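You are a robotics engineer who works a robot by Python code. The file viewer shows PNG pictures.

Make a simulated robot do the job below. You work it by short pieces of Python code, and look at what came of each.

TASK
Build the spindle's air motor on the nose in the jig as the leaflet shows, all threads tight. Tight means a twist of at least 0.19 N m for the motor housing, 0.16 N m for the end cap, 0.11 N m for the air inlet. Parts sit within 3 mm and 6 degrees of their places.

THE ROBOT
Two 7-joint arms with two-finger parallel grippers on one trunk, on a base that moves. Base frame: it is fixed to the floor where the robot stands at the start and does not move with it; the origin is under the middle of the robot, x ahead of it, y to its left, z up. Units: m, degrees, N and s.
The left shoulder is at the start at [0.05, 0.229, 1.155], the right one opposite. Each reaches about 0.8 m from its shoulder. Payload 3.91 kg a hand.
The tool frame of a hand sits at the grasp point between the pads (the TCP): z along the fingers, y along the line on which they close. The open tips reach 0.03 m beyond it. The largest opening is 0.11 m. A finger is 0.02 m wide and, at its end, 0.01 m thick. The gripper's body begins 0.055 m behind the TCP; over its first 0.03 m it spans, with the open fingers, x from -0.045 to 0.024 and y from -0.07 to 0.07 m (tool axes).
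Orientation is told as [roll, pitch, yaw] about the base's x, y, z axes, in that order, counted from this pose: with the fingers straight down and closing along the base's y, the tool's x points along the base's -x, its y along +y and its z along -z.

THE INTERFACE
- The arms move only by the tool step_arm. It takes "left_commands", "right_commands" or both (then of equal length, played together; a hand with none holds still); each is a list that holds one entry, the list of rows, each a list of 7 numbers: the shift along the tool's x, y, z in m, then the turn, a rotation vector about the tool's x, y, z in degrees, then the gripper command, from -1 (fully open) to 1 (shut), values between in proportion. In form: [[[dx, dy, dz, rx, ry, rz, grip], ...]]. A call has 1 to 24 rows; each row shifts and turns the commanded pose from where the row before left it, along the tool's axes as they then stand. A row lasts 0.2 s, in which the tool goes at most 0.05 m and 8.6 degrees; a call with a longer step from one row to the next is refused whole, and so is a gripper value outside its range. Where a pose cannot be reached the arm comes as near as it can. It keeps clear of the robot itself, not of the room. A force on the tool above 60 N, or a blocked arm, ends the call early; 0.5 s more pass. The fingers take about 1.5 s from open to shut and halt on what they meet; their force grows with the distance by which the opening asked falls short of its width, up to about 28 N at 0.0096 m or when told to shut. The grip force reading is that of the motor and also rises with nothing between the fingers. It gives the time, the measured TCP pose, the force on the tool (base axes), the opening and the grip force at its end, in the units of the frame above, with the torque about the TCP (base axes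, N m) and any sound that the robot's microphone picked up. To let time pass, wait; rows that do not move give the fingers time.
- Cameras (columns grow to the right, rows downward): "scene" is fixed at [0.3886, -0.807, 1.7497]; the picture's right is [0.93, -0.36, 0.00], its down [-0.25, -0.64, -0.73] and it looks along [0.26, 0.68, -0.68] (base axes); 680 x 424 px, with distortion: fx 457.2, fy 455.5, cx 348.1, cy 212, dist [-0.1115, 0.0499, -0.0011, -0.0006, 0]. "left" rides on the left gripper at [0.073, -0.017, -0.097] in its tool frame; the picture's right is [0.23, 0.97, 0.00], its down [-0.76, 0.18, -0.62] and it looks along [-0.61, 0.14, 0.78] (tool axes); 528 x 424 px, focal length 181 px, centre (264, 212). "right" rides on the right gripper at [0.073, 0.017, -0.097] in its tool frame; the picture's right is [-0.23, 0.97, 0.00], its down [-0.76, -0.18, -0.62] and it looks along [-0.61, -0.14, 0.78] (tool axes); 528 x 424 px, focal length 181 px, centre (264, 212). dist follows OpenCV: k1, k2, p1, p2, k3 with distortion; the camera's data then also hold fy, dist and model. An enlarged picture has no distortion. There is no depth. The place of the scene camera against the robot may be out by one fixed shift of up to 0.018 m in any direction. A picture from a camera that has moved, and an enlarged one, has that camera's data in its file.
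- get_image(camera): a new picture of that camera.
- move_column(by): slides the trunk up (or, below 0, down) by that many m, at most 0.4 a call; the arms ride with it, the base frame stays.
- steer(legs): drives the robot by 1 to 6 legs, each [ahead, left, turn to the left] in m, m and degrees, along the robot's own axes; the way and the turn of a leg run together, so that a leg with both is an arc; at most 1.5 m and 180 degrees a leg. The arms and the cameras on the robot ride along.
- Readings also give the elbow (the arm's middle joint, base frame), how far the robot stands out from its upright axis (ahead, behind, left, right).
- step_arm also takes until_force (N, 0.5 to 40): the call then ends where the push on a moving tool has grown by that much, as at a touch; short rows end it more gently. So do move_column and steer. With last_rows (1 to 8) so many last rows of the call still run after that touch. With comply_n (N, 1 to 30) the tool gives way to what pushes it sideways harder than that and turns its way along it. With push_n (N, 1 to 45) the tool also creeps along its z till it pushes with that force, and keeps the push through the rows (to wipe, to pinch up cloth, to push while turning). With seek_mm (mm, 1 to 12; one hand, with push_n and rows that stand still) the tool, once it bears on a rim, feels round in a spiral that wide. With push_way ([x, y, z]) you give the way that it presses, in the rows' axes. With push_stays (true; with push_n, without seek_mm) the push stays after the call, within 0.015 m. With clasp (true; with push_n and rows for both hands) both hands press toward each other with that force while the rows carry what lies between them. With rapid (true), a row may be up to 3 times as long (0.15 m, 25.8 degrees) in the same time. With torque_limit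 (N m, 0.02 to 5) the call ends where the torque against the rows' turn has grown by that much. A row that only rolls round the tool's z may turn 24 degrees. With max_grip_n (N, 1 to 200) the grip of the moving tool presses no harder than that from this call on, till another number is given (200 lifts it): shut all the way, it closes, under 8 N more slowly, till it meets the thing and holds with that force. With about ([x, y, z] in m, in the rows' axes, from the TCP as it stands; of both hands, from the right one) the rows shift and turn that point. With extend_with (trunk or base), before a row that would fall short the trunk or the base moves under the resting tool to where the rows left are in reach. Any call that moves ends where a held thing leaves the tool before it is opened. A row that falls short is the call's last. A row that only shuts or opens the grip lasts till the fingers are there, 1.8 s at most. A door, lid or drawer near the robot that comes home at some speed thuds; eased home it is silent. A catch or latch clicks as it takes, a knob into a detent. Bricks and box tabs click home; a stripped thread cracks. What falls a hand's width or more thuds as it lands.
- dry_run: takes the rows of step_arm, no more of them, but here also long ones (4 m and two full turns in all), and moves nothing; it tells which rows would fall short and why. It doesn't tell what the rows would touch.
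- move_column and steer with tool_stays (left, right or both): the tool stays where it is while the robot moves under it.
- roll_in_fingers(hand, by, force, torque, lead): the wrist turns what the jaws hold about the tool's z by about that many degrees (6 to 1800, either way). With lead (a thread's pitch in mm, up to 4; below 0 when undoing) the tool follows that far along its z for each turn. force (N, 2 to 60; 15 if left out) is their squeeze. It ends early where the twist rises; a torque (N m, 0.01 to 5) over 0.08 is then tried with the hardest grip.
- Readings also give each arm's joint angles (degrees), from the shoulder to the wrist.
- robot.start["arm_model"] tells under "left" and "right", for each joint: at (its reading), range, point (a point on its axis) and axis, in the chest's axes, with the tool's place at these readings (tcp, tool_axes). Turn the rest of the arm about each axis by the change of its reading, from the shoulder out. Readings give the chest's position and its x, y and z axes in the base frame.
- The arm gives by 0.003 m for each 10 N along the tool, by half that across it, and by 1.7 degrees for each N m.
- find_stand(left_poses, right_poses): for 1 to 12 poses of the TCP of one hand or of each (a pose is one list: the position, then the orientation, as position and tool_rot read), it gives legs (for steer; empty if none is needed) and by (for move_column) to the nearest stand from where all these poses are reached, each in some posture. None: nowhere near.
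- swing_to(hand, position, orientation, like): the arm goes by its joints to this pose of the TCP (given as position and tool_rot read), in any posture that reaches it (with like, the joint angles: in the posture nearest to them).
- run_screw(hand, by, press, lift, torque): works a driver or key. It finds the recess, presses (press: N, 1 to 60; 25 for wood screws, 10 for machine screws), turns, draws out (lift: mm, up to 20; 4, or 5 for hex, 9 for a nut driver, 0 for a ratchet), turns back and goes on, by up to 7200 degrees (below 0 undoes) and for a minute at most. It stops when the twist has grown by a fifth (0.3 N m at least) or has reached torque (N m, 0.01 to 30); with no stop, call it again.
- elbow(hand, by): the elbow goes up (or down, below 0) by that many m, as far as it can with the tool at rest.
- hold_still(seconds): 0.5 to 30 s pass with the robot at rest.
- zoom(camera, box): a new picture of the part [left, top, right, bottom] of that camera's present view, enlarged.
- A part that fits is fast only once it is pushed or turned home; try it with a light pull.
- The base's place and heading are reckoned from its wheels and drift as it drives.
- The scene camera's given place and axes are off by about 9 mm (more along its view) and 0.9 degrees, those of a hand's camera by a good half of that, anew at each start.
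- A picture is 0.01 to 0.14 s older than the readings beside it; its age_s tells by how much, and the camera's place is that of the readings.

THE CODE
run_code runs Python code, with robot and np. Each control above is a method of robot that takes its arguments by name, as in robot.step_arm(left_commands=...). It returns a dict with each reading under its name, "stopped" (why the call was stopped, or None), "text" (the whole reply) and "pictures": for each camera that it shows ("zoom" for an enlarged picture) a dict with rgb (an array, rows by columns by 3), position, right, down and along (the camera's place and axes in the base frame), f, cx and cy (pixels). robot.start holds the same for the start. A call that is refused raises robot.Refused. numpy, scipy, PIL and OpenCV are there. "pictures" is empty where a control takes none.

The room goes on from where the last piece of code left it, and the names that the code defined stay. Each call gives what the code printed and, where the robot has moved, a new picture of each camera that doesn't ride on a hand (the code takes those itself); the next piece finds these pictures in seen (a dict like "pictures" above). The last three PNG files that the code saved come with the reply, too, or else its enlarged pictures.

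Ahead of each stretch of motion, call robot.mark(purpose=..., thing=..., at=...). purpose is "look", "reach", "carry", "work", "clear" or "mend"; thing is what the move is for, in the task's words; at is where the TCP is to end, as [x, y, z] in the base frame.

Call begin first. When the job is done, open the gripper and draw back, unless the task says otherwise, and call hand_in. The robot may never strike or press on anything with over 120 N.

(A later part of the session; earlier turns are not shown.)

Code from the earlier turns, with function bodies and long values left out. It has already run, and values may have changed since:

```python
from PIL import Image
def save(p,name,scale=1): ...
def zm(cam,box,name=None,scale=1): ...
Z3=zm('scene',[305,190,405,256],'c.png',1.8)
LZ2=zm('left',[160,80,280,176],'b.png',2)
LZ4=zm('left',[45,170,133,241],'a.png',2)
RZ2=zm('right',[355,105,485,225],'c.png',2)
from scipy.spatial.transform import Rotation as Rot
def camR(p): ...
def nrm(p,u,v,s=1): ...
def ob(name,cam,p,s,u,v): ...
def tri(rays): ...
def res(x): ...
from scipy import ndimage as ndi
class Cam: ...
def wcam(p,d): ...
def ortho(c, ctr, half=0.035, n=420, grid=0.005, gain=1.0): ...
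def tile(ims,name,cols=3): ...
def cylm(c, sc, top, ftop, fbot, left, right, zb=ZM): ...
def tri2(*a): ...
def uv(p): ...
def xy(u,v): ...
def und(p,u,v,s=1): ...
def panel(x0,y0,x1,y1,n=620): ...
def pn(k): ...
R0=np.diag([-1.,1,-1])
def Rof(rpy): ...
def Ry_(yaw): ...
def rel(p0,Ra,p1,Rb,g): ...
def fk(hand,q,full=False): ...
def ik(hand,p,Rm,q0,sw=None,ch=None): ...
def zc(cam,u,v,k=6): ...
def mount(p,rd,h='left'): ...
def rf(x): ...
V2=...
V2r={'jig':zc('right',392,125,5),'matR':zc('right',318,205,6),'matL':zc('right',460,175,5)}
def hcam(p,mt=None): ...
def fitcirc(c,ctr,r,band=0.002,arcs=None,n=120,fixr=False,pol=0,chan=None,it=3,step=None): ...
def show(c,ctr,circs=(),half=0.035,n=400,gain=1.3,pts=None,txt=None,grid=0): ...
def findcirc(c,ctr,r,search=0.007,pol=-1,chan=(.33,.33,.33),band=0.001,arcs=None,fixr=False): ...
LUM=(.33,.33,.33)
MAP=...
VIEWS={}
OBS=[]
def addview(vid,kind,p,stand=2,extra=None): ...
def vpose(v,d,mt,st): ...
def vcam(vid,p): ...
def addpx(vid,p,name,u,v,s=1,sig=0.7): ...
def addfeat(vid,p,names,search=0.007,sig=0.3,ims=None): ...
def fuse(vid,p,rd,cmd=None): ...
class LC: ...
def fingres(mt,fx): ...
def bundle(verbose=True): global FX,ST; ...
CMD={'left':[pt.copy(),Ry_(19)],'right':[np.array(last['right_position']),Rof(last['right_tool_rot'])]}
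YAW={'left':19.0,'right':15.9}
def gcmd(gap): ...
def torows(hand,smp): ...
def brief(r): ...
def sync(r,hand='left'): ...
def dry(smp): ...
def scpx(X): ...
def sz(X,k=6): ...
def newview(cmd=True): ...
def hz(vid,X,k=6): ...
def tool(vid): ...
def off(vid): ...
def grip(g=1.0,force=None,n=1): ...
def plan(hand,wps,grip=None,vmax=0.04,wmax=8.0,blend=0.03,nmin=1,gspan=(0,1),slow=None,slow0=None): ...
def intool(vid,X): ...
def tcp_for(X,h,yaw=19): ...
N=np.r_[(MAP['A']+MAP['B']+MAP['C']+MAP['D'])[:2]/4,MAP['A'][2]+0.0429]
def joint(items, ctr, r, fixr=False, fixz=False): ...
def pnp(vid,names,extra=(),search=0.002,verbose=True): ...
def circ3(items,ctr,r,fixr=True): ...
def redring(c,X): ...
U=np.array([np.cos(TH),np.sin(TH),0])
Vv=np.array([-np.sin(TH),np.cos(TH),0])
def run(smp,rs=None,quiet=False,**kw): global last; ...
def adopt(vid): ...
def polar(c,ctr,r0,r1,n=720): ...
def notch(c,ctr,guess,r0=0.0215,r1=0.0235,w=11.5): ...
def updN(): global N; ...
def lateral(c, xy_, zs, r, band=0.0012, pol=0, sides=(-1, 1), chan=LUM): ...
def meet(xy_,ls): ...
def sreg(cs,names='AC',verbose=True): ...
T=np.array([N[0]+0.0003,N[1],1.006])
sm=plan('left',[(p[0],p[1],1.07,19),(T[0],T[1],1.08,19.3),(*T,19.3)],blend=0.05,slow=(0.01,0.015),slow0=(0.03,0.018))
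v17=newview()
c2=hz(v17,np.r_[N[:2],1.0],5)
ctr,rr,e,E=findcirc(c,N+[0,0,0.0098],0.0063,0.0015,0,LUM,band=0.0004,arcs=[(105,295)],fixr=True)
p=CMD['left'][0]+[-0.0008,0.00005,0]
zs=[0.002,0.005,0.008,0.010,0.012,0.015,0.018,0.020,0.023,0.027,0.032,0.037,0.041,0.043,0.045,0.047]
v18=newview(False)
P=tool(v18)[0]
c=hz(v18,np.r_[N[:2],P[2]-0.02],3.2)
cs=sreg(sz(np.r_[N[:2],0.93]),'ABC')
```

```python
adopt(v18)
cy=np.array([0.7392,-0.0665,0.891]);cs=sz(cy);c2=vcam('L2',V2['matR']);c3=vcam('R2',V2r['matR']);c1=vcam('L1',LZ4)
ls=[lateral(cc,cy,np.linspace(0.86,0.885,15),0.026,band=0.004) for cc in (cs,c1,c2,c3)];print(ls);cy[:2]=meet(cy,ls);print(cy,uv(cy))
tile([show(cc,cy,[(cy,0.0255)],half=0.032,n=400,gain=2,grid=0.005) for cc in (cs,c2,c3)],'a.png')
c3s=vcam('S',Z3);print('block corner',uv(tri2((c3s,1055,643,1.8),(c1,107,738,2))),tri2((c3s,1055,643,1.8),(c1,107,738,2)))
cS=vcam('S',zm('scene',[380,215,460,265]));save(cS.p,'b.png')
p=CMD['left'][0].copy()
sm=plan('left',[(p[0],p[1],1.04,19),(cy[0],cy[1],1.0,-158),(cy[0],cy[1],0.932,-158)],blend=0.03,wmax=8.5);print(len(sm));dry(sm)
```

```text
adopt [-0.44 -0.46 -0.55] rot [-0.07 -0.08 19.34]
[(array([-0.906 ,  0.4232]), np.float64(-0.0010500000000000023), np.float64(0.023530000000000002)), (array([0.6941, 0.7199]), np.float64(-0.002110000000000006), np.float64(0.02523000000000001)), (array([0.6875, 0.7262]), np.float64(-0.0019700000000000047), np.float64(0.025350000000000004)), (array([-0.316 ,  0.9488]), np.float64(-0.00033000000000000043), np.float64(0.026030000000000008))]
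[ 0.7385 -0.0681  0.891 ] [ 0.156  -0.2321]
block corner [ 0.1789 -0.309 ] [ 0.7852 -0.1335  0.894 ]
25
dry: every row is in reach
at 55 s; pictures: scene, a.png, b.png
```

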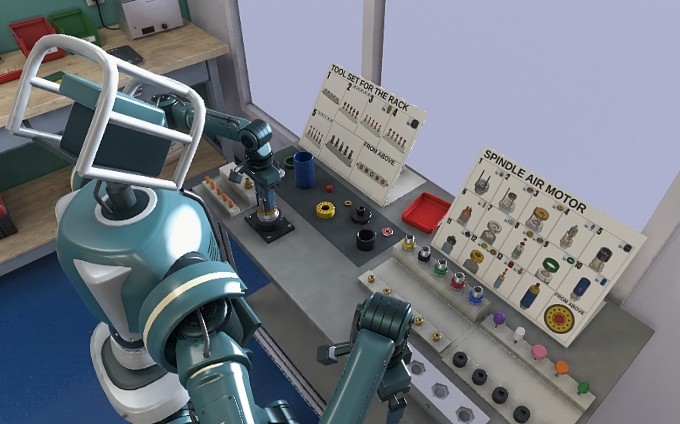

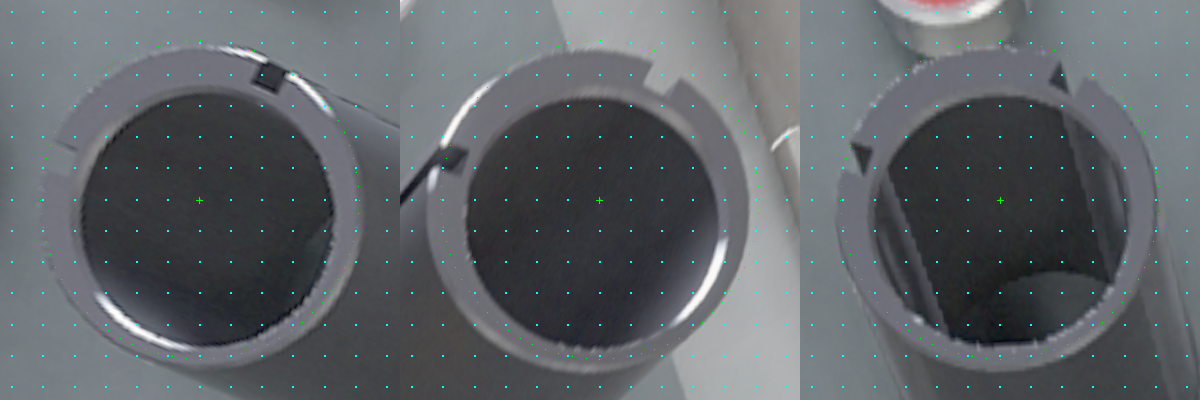

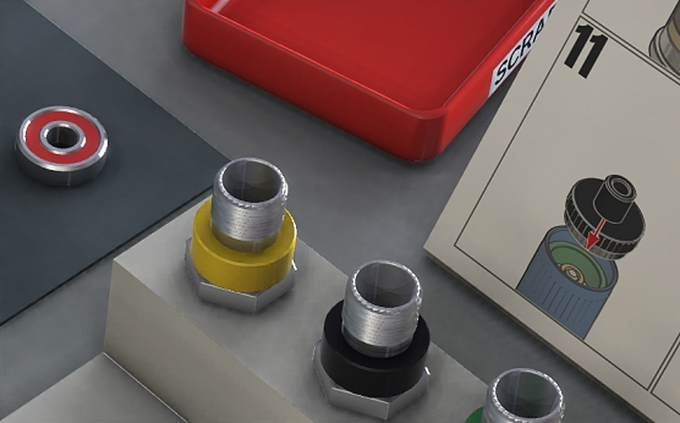

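```python
cy=np.array([0.7373,-0.0675,0.890]);p=CMD['left'][0].copy()
robot.mark(purpose='clear',thing='rotor',at=[float(p[0]),float(p[1]),1.04])
run([(p,YAW['left'],gcmd(0.043))]*2,quiet=True)
robot.mark(purpose='reach',thing='cylinder',at=[float(cy[0]),float(cy[1]),0.896])
sm=plan('left',[(p[0],p[1],1.005,19),(p[0],p[1],1.05,5),(cy[0],cy[1],0.985,-148),(cy[0],cy[1],0.932,-158)],grip=gcmd(0.060),gspan=(0.25,1),blend=0.03,wmax=8.5,vmax=0.045);print(len(sm))
run(sm)
v19=newview();c=hz(v19,cy,4);save(c.p,'a.png',1.5)
```

```text
23
time_s 60.8 | position [0.7365, -0.0679, 0.9334] | tool_rot [0.0, -0.1, -158.3] | ft_force [0.6, 0.0, -0.2] | ft_torque [0.0, 0.01, 0.01] | finger_gap 0.0604 | gripper_force 0.1 | joint angles [82.8, 1.3, -84.8, 58.6, 81.4, -90.6, -117.5]
   >> left joints allow a turn about the tool's z of: [50.0, -290.0]
at 61 s; pictures: scene, a.png
```

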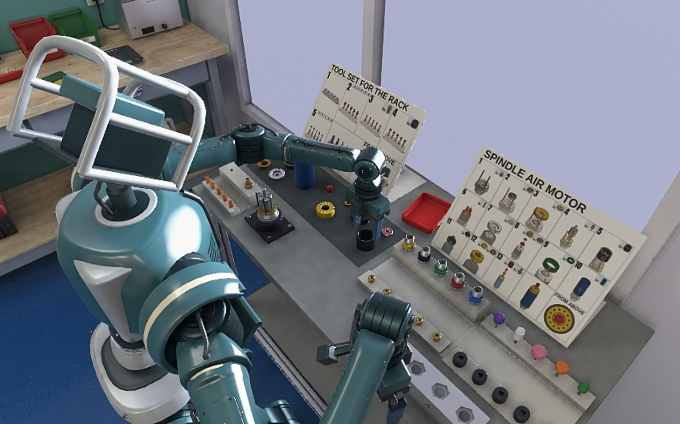

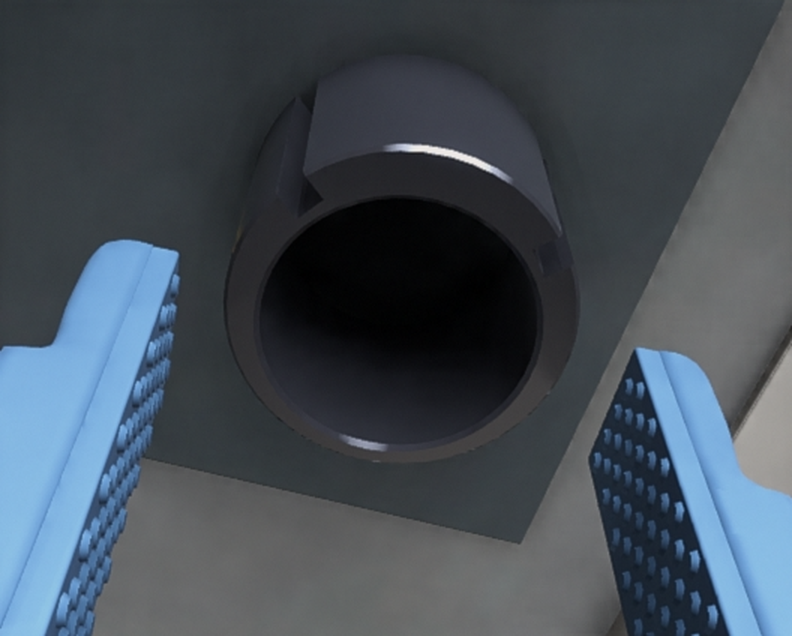

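```python
ims=[]
for n in('b2','cover','collar'):
    print(n,vcam(v19,VIEWS[v19]['p']).proj(MAP[n]))
addfeat(v19,hz(v19,MAP['b2'],5).p,['b2'],0.003,ims=ims)
MAP['m3']=c.at(521.5,543,0.8505,1.5);addpx(v19,c.p,'m3',521.5,543,1.5,1.0);addpx('L1',LZ4,'m3',73,268,2,1.5)
addfeat(v19,hz(v19,MAP['cover'],5).p,['cover'],0.003,ims=ims)
tile(ims,'b.png');save(VIEWS[v19]['p'],'c.png',1.3)
s_=bundle();updN();print(VIEWS[v19]['d']*1e3,MAP['m3'])
c=vcam(v19,c.p);cs=sz(cy)
tile([show(cc,cy,[(cy,0.0255)],half=0.03,n=600,gain=2,grid=0.005) for cc in (c,cs)],'a.png')
```

```text
b2 [297.4652  78.4719]
cover [ 61.932  118.8119]
collar [61.536   5.7766]
cost 48.4 n 244 mount l [  3.71  -0.34  -1.27 -12.23  -1.91   2.17] sd [0.3  0.19 0.77 1.32 1.15 0.84] s [ -7.  -20.6   4.2  -0.6  -6.7  -7.3] FX [0.9722 0.0006 0.0004] ST [-0.0045  0.0053 -0.0016]
N [0.5152 0.1029 0.9064]
[-0.1275  0.5507 -0.38    0.824   0.0193  3.7113] [ 0.6895 -0.1338  0.8498]
at 61 s; pictures: b.png, c.png, a.png
```

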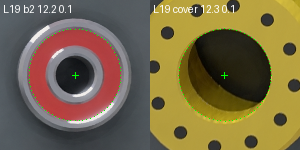

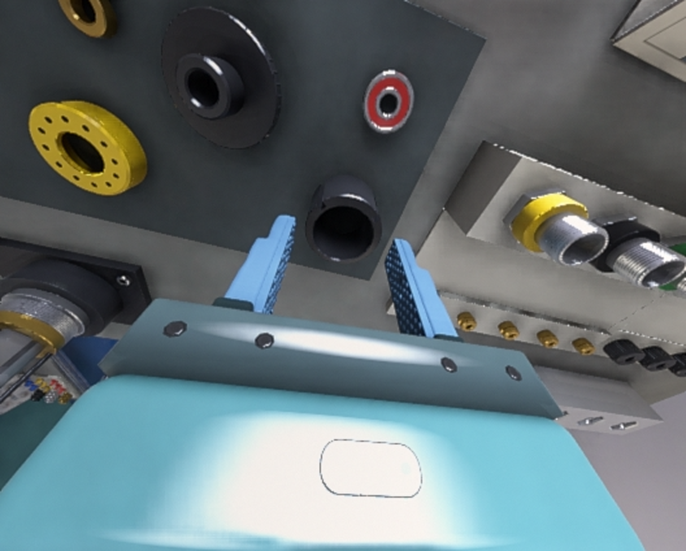

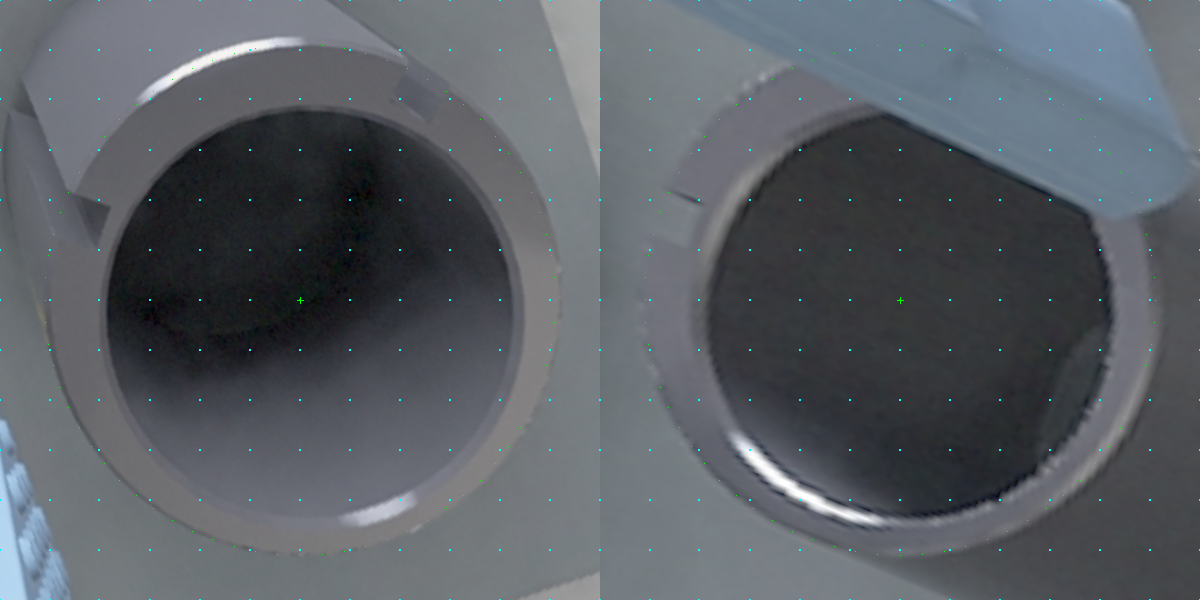

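```python
adopt(v19);cy=np.array([0.7373,-0.0678,0.8903])
run(plan('left',[(cy[0],cy[1],0.922,-159),(cy[0],cy[1],0.896,-159)],vmax=0.02),quiet=True)
r=grip(1.0)
v20=newview();c=hz(v20,cy,3.6);P,Rt=tool(v20);Xc=np.r_[P[:2],P[2]-0.0057];print(P,off(v20))
show(c,Xc,[(Xc,0.0255)],half=0.03,n=600,gain=2,grid=0.005).save('a.png')
```

```text
adopt [0.18 0.06 0.37] rot [   0.     -0.05 -157.98]
time_s 63.0 | position [0.7367, -0.0676, 0.8959] | tool_rot [-0.1, 0.0, -158.9] | ft_force [-0.6, -0.2, 0.2] | mean force [0.01, 0.12, 0.21] | ft_torque [0.04, 0.02, 0.01] | finger_gap 0.0511 | gripper_force 28.5 | joint angles [79.3, 0.8, -86.1, 57.1, 79.1, -87.4, -118.8]
   >> left joints allow a turn about the tool's z of: [50.0, -300.0]
[ 0.7374 -0.0677  0.8959] [ 0.0001  0.0001 -0.0001]
at 63 s; pictures: scene, a.png
```

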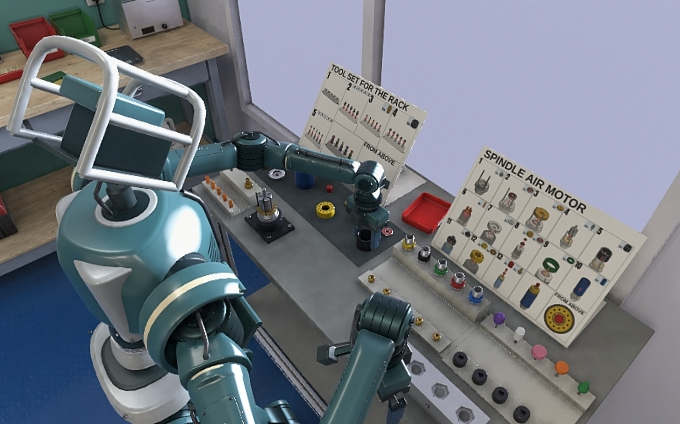

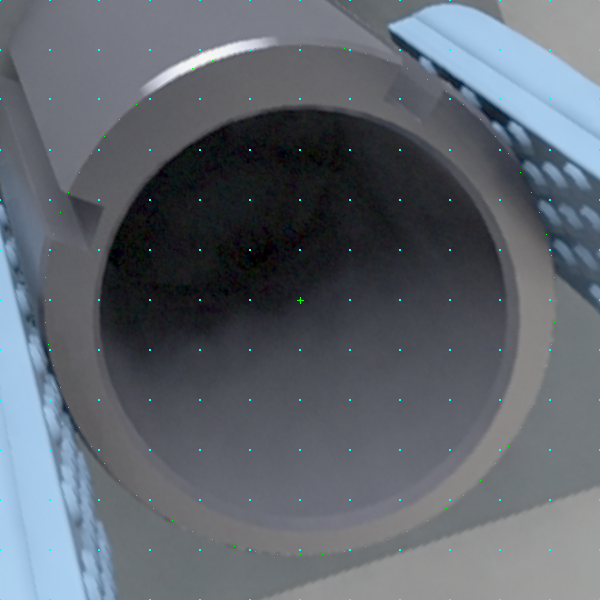

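```python
p=CMD['left'][0].copy();T=np.array([N[0]-0.0003,N[1],1.0145])
sm=plan('left',[(p[0],p[1],0.96,-159),(p[0]-0.03,p[1]+0.02,1.055,-125),(T[0],T[1],1.065,12),(*T,19.2)],blend=0.025,wmax=8.5,vmax=0.045,slow=(0.01,0.015));print(len(sm))
print([(uv(s[0]).round(3).tolist(),round(s[0][2],3),round(s[1])) for s in sm[-8:]])
robot.mark(purpose='carry',thing='cylinder',at=[float(T[0]),float(T[1]),0.962])
run(sm)
v21=newview();pnp(v21,'ABCD');P,Rt=tool(v21);print(P,off(v21),Rot.from_matrix(Rt@R0).as_euler('xyz',degrees=True));c=hz(v21,np.r_[N[:2],0.975],3.3);save(c.p,'a.png',1.6)
cs=sreg(sz(np.r_[N[:2],0.955]),'ABC');Image.fromarray(cs.img.astype(np.uint8)).crop((240,80,440,300)).resize((900,990),Image.LANCZOS).save('b.png')
```

```text
25
[([0.034, -0.049], np.float64(1.062), -22), ([0.025, -0.036], np.float64(1.063), -14), ([0.017, -0.024], np.float64(1.064), -6), ([0.009, -0.012], np.float64(1.063), 3), ([0.002, -0.001], np.float64(1.056), 11), ([0.0, 0.002], np.float64(1.033), 17), ([0.0, 0.002], np.float64(1.02), 18), ([0.0, 0.002], np.float64(1.014), 19)]
time_s 68.3 | position [0.5147, 0.1025, 1.0193] | tool_rot [0.3, -0.1, 18.4] | ft_force [-0.3, -0.2, -2.1] | ft_torque [0.02, 0.01, -0.01] | finger_gap 0.0511 | gripper_force 27.8 | joint angles [93.8, 54.6, -83.6, 123.1, 97.0, -97.0, 71.3]
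   >> left joints allow a turn about the tool's z of: [240.0, -100.0]
time_s 68.8 | position [0.5133, 0.1019, 1.0148] | tool_rot [0.2, -0.1, 19.1] | ft_force [1.0, -0.3, -3.0] | ft_torque [0.02, -0.03, 0.02] | finger_gap 0.0511 | gripper_force 27.7 | joint angles [93.1, 54.7, -84.0, 123.3, 96.1, -96.3, 72.0]
   >> left joints allow a turn about the tool's z of: [240.0, -100.0]
L21 d [-0.04  0.17 -0.72 -0.25  0.84 -2.82] res [ 1.6  0.4  0.2  0.   0.2  0.1 -3.7 -0.7]
[0.5144 0.102  1.0135] [-0.0005 -0.0008 -0.001 ] [ 0.1306 -0.0144 19.0065]
sreg [[0.48, 0.07], [0.27, 0.1]]
at 69 s; pictures: scene, a.png, b.png
```

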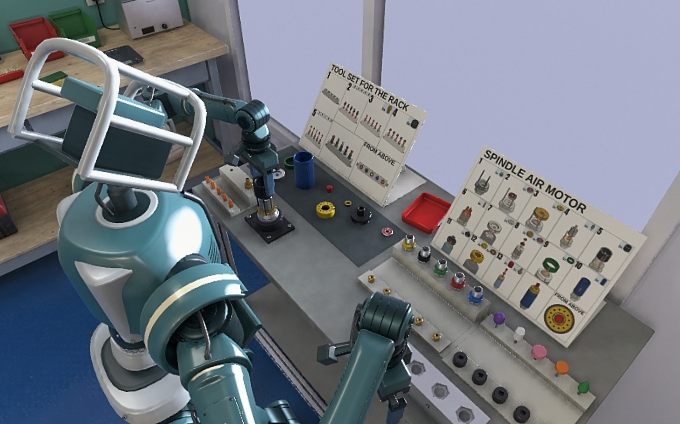

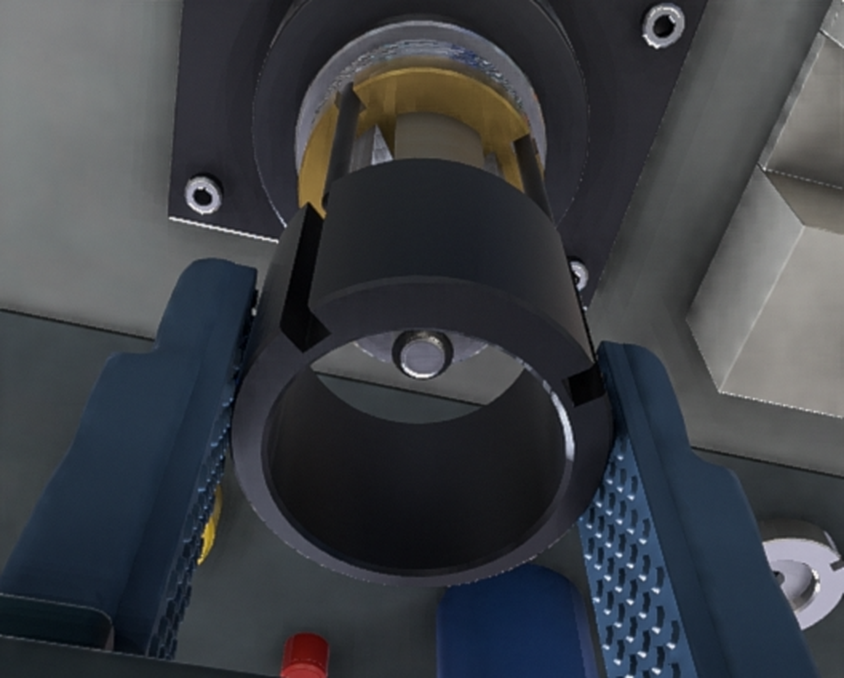

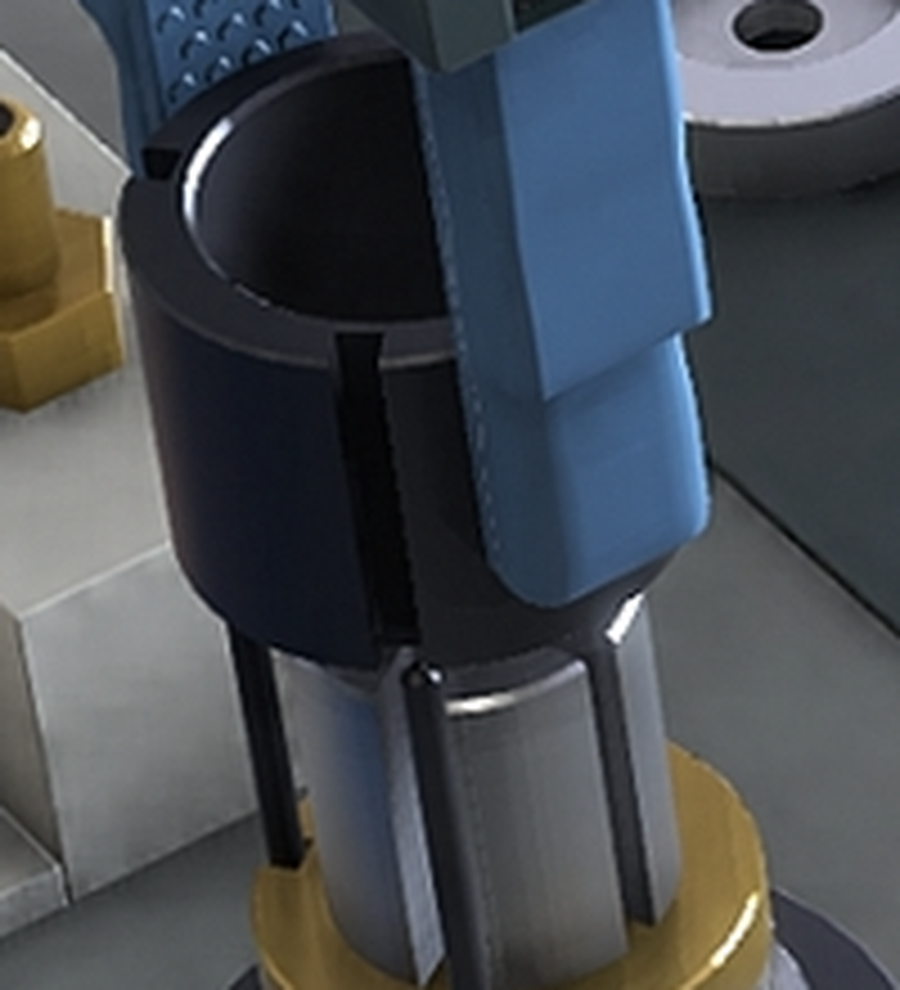

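```python
OBS[:]=[o for o in OBS if not(o[1] in(v21,) and o[0]=='D')];pnp(v21,[]);P,Rt=tool(v21);print(P)
print('scene cyl low',lateral(cs,N,np.linspace(0.971,0.982,12),0.0259,band=0.003,sides=(1,),pol=1))
print('scene cyl high',lateral(cs,N,np.linspace(0.992,1.003,12),0.0259,band=0.003,sides=(1,),pol=1))
print('scene rotor R',lateral(cs,N,np.linspace(0.935,0.95,12),0.018,band=0.002,sides=(-1,)))
print('scene plate',lateral(cs,N,np.linspace(0.909,0.914,10),0.026))
for k,zs in (('p1t',np.linspace(0.922,0.945,30)),('p2t',np.linspace(0.945,0.96,30))): print(k,lateral(cs,MAP[k],zs,0.0018,pol=1))
c=hz(v21,np.r_[N[:2],1.0],3.6);Xc=np.r_[N[:2],P[2]-0.0057]
pins=[np.r_[MAP[k][:2],Xc[2]] for k in('p1t','p2t')]
tile([show(cc,Xc,[(Xc,0.0255)]+[(q,0.0018) for q in pins],half=0.03,n=660,gain=2.2,grid=0.005) for cc in (c,cs)],'a.png')
ch=hz(v21,np.r_[N[:2],0.98],6);ctr,rr,e,E=findcirc(ch,np.r_[N[:2],0.9802],0.0035,0.002,-1,LUM,band=0.0003);print('shaft top',ctr-N,rr)
```

```text
L21 d [-0.13  0.03 -0.44  0.31  0.74 -2.3 ] res [ 0.1  0.6  0.1  0.  -0.2 -0.7]
[0.5143 0.102  1.0138]
scene cyl low (array([-0.9898,  0.1421]), np.float64(0.001140000000000009), np.float64(0.0))
scene cyl high (array([-0.9898,  0.1421]), np.float64(0.0010200000000000105), np.float64(0.0))
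scene rotor R (array([-0.9898,  0.1421]), np.float64(0.00019999999999999532), np.float64(0.0))
scene plate (array([-0.9898,  0.1421]), np.float64(-7.000000000000062e-05), np.float64(0.02593))
p1t (array([-0.9928,  0.1195]), np.float64(-0.00011000000000000018), np.float64(0.0018900000000000032))
p2t (array([-0.9907,  0.1361]), np.float64(6.000000000000016e-05), np.float64(0.0016000000000000027))
shaft top [0.0004 0.0004 0.0738] 0.0035790214570042924
at 69 s; pictures: a.png
```

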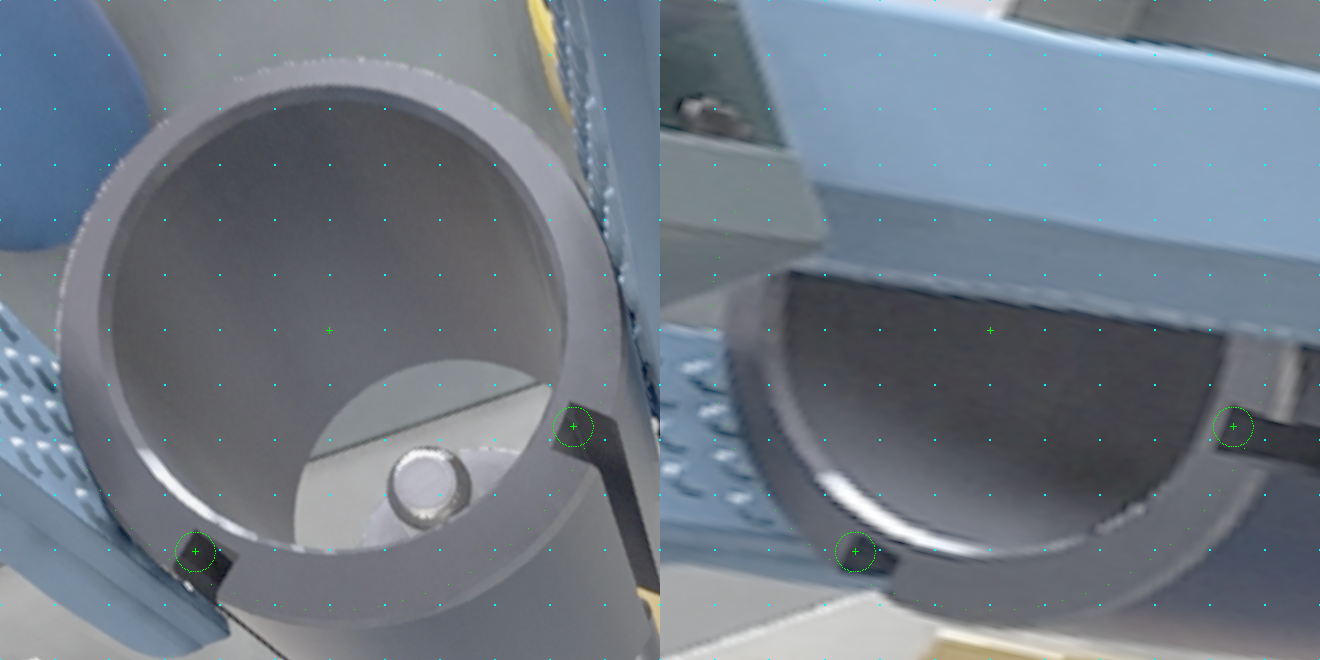

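```python
p=CMD['left'][0]+[0.0011,0.00095,0]
zs=[0.0005,0.001,0.003,0.005,0.008,0.011,0.013,0.016,0.02,0.025,0.03,0.035,0.04,0.045,0.049,0.051,0.053,0.055]
r=run([(p-[0,0,z],18.95,1.0) for z in zs],until_force=5)
v22=newview(False);pnp(v22,'AC');P=tool(v22)[0];print(P,'cyl bottom',P[2]-0.0457);c=hz(v22,np.r_[N[:2],0.95],3.4);save(c.p,'a.png',1.6)
```

```text
time_s 73.2 | position [0.5165, 0.103, 0.962] | tool_rot [0.2, -0.2, 19.1] | ft_force [0.1, -0.2, -2.4] | ft_torque [0.0, 0.02, -0.05] | finger_gap 0.0511 | gripper_force 28.3 | joint angles [86.8, 55.1, -87.3, 123.6, 88.4, -91.3, 71.5]
   >> left joints allow a turn about the tool's z of: [240.0, -100.0]
   >> stopped in row 18 (left hand): the force on the tool changed by as much as was asked; the commanded pose now lies on the row's line, as far along as the tool got
L22 d [-0.45  0.13 -0.02  0.26  0.59 -0.45] res [ 0.1  0.1 -0.1 -0.2]
[0.516  0.103  0.9618] cyl bottom 0.9160659492102792
at 73 s; pictures: scene, a.png
```

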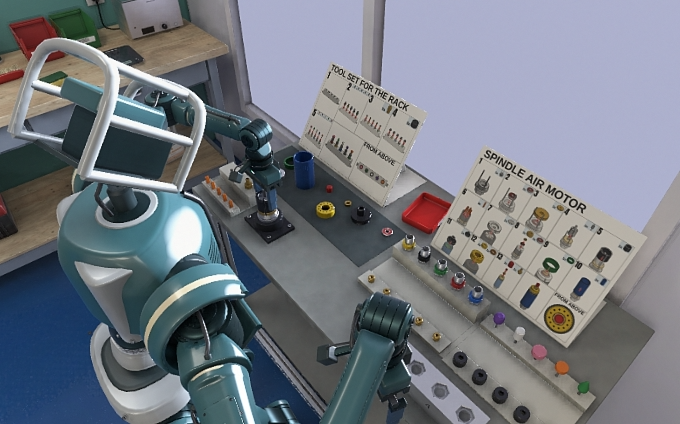

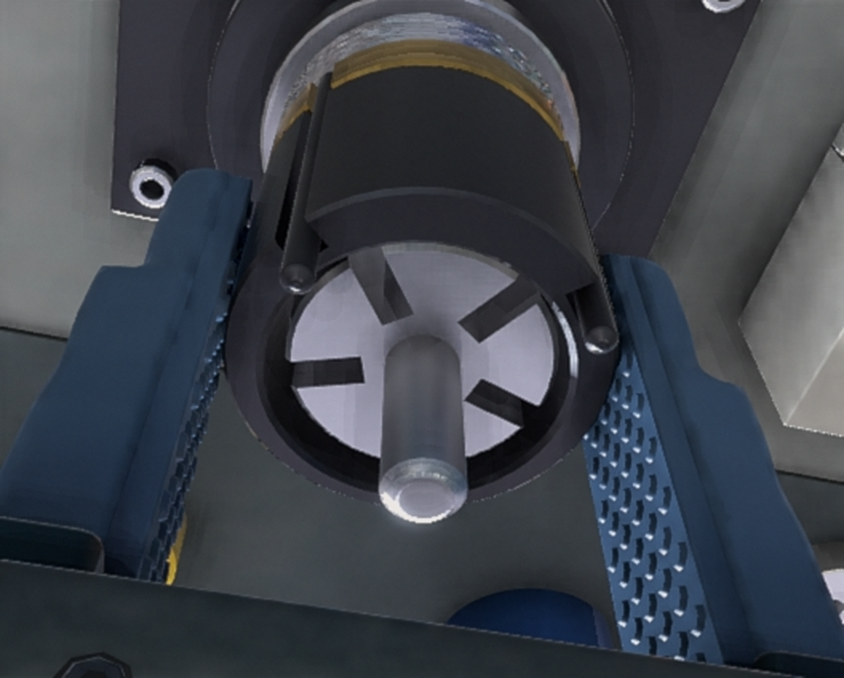

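```python
adopt(v22)
Xr=np.r_[N[:2],0.956]
def slots(c,X,g0=19,r0=0.009,r1=0.0125,use=range(5)):
    I=polar(c,X,r0,r1,1440).mean(1);G=ndi.gaussian_filter1d(I,3,order=1,mode='wrap');out={}
    w=2*np.degrees(np.arcsin(0.00218/((r0+r1)/2)))
    for k in use:
        g_=g0+72*k;best=max((-G[int(round((m-w/2)*4))%1440]+G[int(round((m+w/2)*4))%1440],m) for m in np.arange(g_-8,g_+8,0.125));out[k]=round(float(best[1]-72*k),2)
    return out
c=hz(v22,Xr,5);print(slots(c,Xr,use=(1,2,3,4)))
show(c,Xr,[(Xr,0.00785),(Xr,0.0175),(Xr-0.002*U,0.0)],half=0.028,n=616,gain=1.6,grid=0.005).save('a.png')
cV1=vcam('L1',LZ2);cV2=vcam('L2',V2['vanes']);cV3=vcam('R1',RZ2)
v3=tri2((cV1,482,248,2),(cV3,511,260,2));v5=tri2((cV1,876,200,2),(cV3,795,122,2));print(v3,v5,uv(v3),uv(v5))
VP=[v3+(v5-v3)/2*k for k in range(-2,3)]
cs=sz(VP[2])
tile([ortho(cc,VP[k],0.012,240,0.002,1.2) for cc in (cV1,cV2,cV3,cs) for k in range(5)],'b.png',5)
```

```text
adopt [-0.48  0.05 -0.23] rot [ 0.23 -0.13 19.08]
{1: 19.38, 2: 18.88, 3: 19.62, 4: 19.38}
[0.4041 0.2602 0.894 ] [0.3809 0.3292 0.8933] [-0.0534  0.1872] [-0.0529  0.2601]
at 73 s; pictures: a.png, b.png
```

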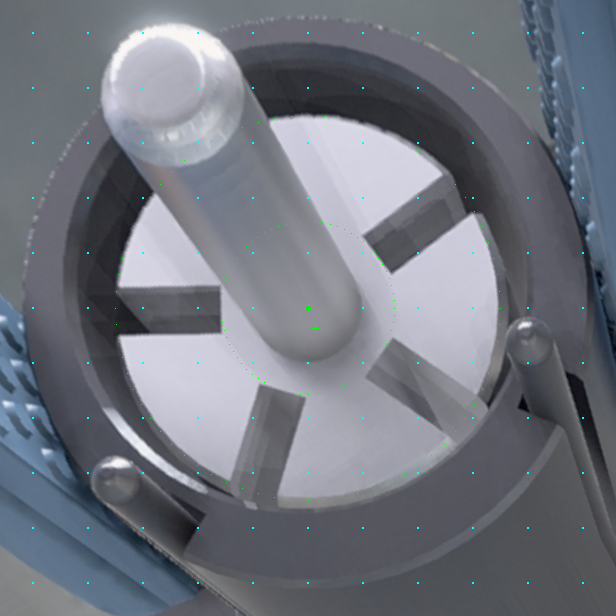

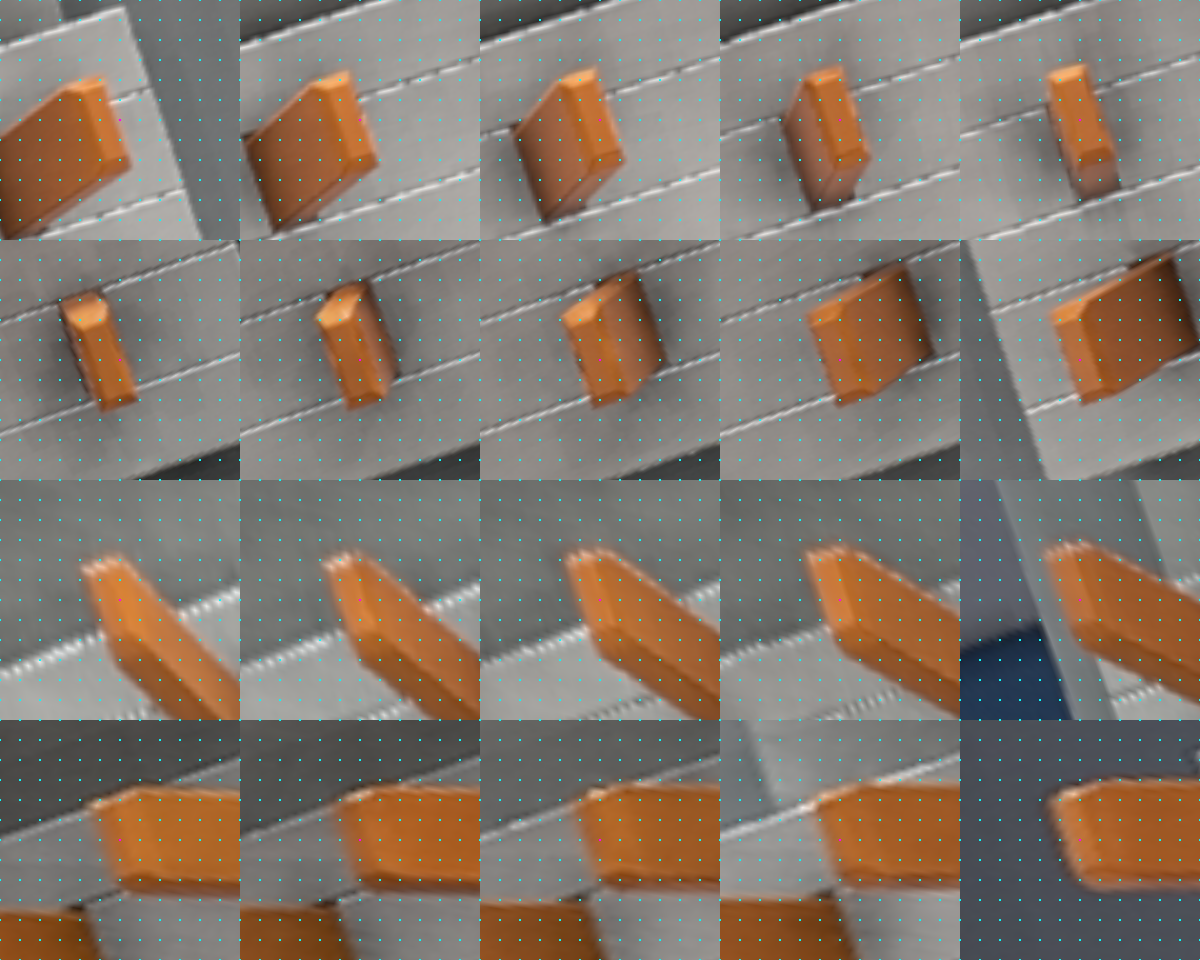

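```python
v3=np.array([0.4045,0.2607,0.8932]);VP=[v3+0.036*k*Vv for k in range(-2,3)]
p=CMD['left'][0].copy();T=VP[0]+0.0043*U+[0,0,0.0304-0.009]
sm=plan('left',[(p[0],p[1],1.035,19),(T[0],T[1],1.01,19),(*T,19)],grip=gcmd(0.013),gspan=(0.5,1),blend=0.02,slow=(0.015,0.014));print(len(sm))
print([(uv(s[0]).round(3).tolist(),round(float(s[0][2]),3),round(s[2],2)) for s in sm])
dry(sm)
T5=VP[4]+[0,0,0.02];dry(plan('left',[(p[0],p[1],1.035,19),(T5[0],T5[1],1.01,19),(*T5,19),(T5[0],T5[1],1.04,19),(p[0],p[1],1.06,91),(p[0],p[1],0.99,91)]))
```

```text
10
[([0.001, 0.002], 0.981, 1.0), ([0.001, 0.003], 1.02, 1.0), ([-0.012, 0.032], 1.028, 1.0), ([-0.027, 0.068], 1.021, 1.0), ([-0.043, 0.102], 1.012, 0.76), ([-0.048, 0.116], 0.98, 0.76), ([-0.048, 0.116], 0.95, 0.76), ([-0.048, 0.116], 0.931, 0.76), ([-0.048, 0.116], 0.92, 0.76), ([-0.048, 0.116], 0.915, 0.76)]
dry: every row is in reach
dry: every row is in reach
at 73 s; pictures: scene
```

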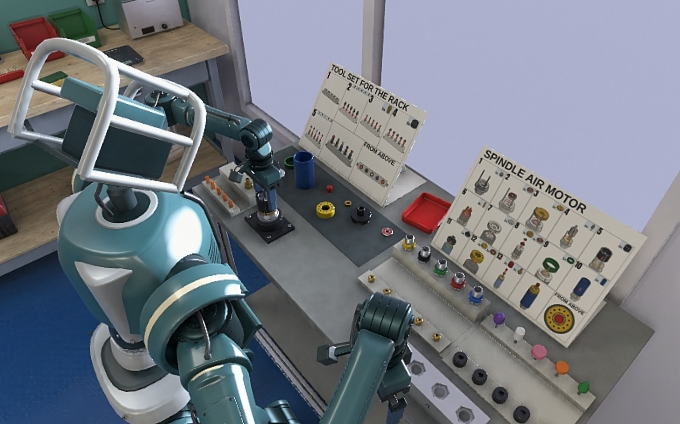

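```python
robot.mark(purpose='clear',thing='cylinder',at=[float(p[0]),float(p[1]),1.04])
run([(p,YAW['left'],gcmd(0.058))]*2,quiet=True)
robot.mark(purpose='reach',thing='vane 1',at=[float(x) for x in T])
sm=plan('left',[(p[0],p[1],1.045,19),(T[0],T[1],1.01,19),(*T,19)],grip=gcmd(0.013),gspan=(0.33,1),blend=0.02,slow=(0.02,0.012))
run(sm)
v23=newview();c=hz(v23,VP[0],6);save(c.p,'a.png',1.5);P,Rt=tool(v23);print(P,off(v23))
cs=sz(VP[0]);Image.fromarray(cs.img.astype(np.uint8)).crop((240,130,440,300)).resize((800,680),Image.LANCZOS).save('b.png')
```

```text
time_s 76.5 | position [0.4303, 0.1941, 0.9158] | tool_rot [-0.1, 0.0, 19.1] | ft_force [-0.3, -0.7, 0.0] | ft_torque [-0.01, -0.04, 0.04] | finger_gap 0.0129 | gripper_force 0.0 | joint angles [76.7, 81.4, -87.4, 132.2, 81.4, -83.4, 54.4]
   >> left joints allow a turn about the tool's z of: [220.0, -110.0]
[0.4312 0.1943 0.915 ] [-0.0008  0.0003  0.0004]
at 76 s; pictures: scene, a.png, b.png
```

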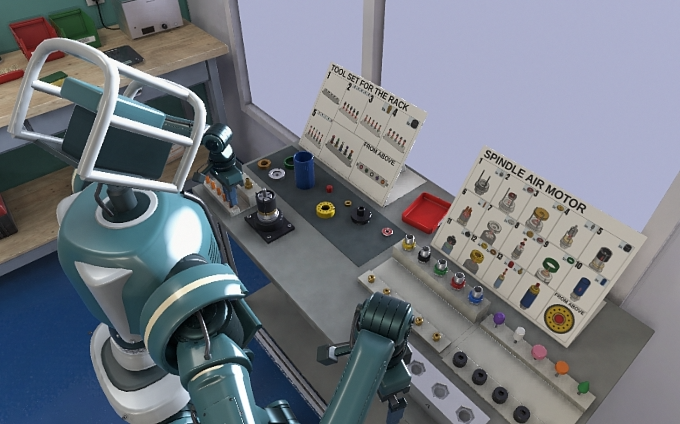

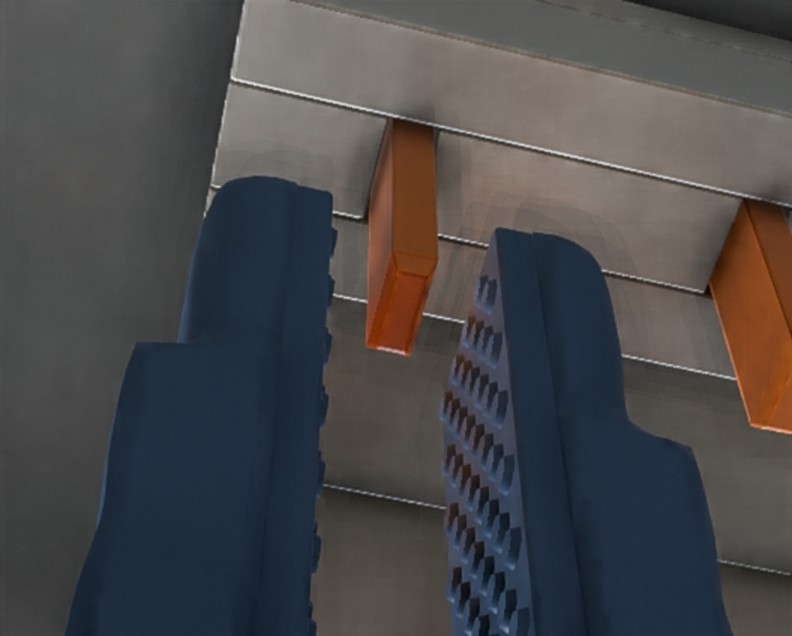

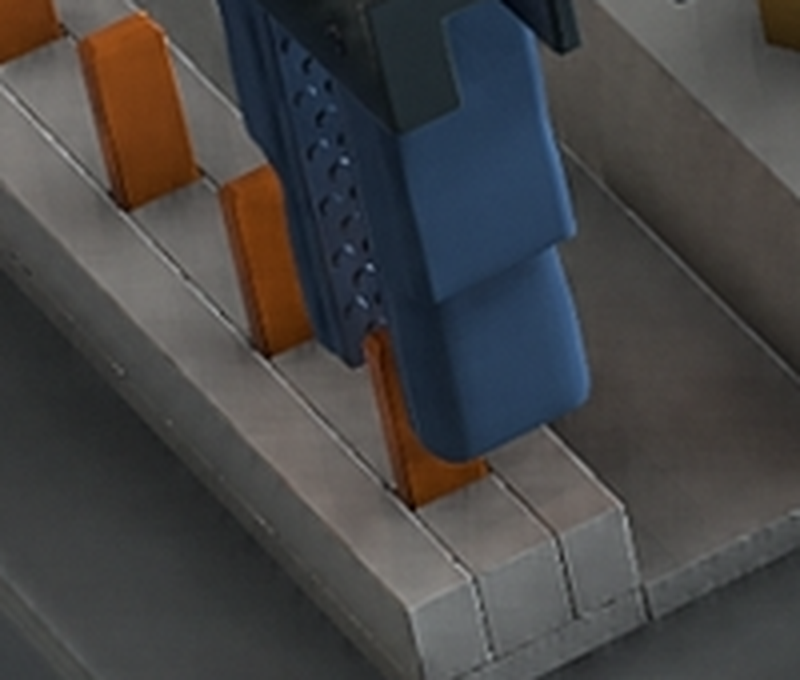

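```python
for u,v in [(399,274),(428,279),(372,349),(408,354),(394,252),(437,259)]: print((intool(v23,c.at(u,v,VP[0][2],1.5))*1e3).round(2))
Xs=tri([(c.t,c.ray(413.5,276.5,1.5)),(cs.t,cs.ray(240+374/4,130+335/4))]);print(Xs,intool(v23,Xs))
Xs=tri([(c.t,c.ray(394,120,1.5)),(cs.t,cs.ray(240+415/4,130+506/4))]);print('foot',Xs,intool(v23,Xs))
Xs=tri([(c.t,c.ray(368,217,1.5)),(cs.t,cs.ray(240+490/4,130+474/4))]);print('foot far',Xs,intool(v23,Xs))
```

```text
[ 7.9  -1.22 21.76]
[ 7.98  1.28 21.76]
[ 0.08 -1.82 21.76]
[ 0.29  1.36 21.76]
[ 9.85 -2.11 21.76]
[10.02  1.56 21.75]
[0.4231 0.1914 0.8945] [ 0.0086 -0.0001  0.0205]
foot [0.4229 0.1892 0.8682] [ 0.0095 -0.0021  0.0468]
foot far [0.4329 0.1924 0.8677] [-0.001  -0.0023  0.0472]
at 76 s; pictures: none, as the robot has not moved
```

```python
adopt(v23);p=CMD['left'][0]-0.00025*Vv
run([(p,19,1.0)],quiet=True);r=grip(1.0)
def dirv(a): return np.array([np.cos(np.radians(a)),np.sin(np.radians(a)),0])
HV=np.array([0.0045,0,0.0603]);SA=19.3
def slotpos(k,z=0.956): return np.r_[N[:2],z]+dirv(SA+72*k)*(0.0132 if k in(2,3) else 0.0134)
T=tcp_for(slotpos(0,0.9595),HV,19.3)
sm=plan('left',[(p[0],p[1],1.045,19),(T[0],T[1],1.075,19.3),(*T,19.3)],blend=0.03,slow=(0.012,0.012),slow0=(0.012,0.015));print(len(sm))
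robot.mark(purpose='carry',thing='vane 1',at=[float(T[0]),float(T[1]),0.99])
run(sm)
v24=newview();pnp(v24,'ABC');P,Rt=tool(v24);print(P,off(v24));c=hz(v24,slotpos(0,0.965),6);save(c.p,'a.png',1.8)
cs=sreg(sz(np.r_[N[:2],0.955]),'ABC');Image.fromarray(cs.img.astype(np.uint8)).crop((280,130,420,270)).resize((840,840),Image.LANCZOS).save('b.png')
```

```text
adopt [-0.83  0.28  0.36] rot [-0.06 -0.02 19.09]
time_s 77.3 | position [0.4303, 0.1942, 0.9158] | tool_rot [-0.1, 0.0, 19.0] | ft_force [-0.4, -0.2, 0.7] | mean force [-0.4, -0.38, -0.03] | ft_torque [0.0, 0.0, 0.04] | finger_gap 0.0029 | gripper_force 28.0 | joint angles [76.7, 81.4, -87.4, 132.2, 81.4, -83.4, 54.4]
   >> left joints allow a turn about the tool's z of: [220.0, -110.0]
12
time_s 80.0 | position [0.5321, 0.1085, 1.0193] | tool_rot [-0.1, 0.0, 19.1] | ft_force [-0.5, -0.2, -0.4] | ft_torque [0.03, -0.02, 0.0] | finger_gap 0.0029 | gripper_force 28.3 | joint angles [90.6, 53.1, -80.9, 118.9, 95.0, -98.0, 69.3]
   >> left joints allow a turn about the tool's z of: [240.0, -100.0]
L24 d [ 0.42 -0.34 -0.25 -0.37 -0.33 -0.5 ] res [-0.1  0.2 -0.1 -0.1  0.1 -0.1]
[0.5327 0.1082 1.0195] [ 0.0005 -0.0006 -0.0003]
sreg [[0.48, 0.08], [0.27, 0.11]]
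at 80 s; pictures: scene, a.png, b.png
```

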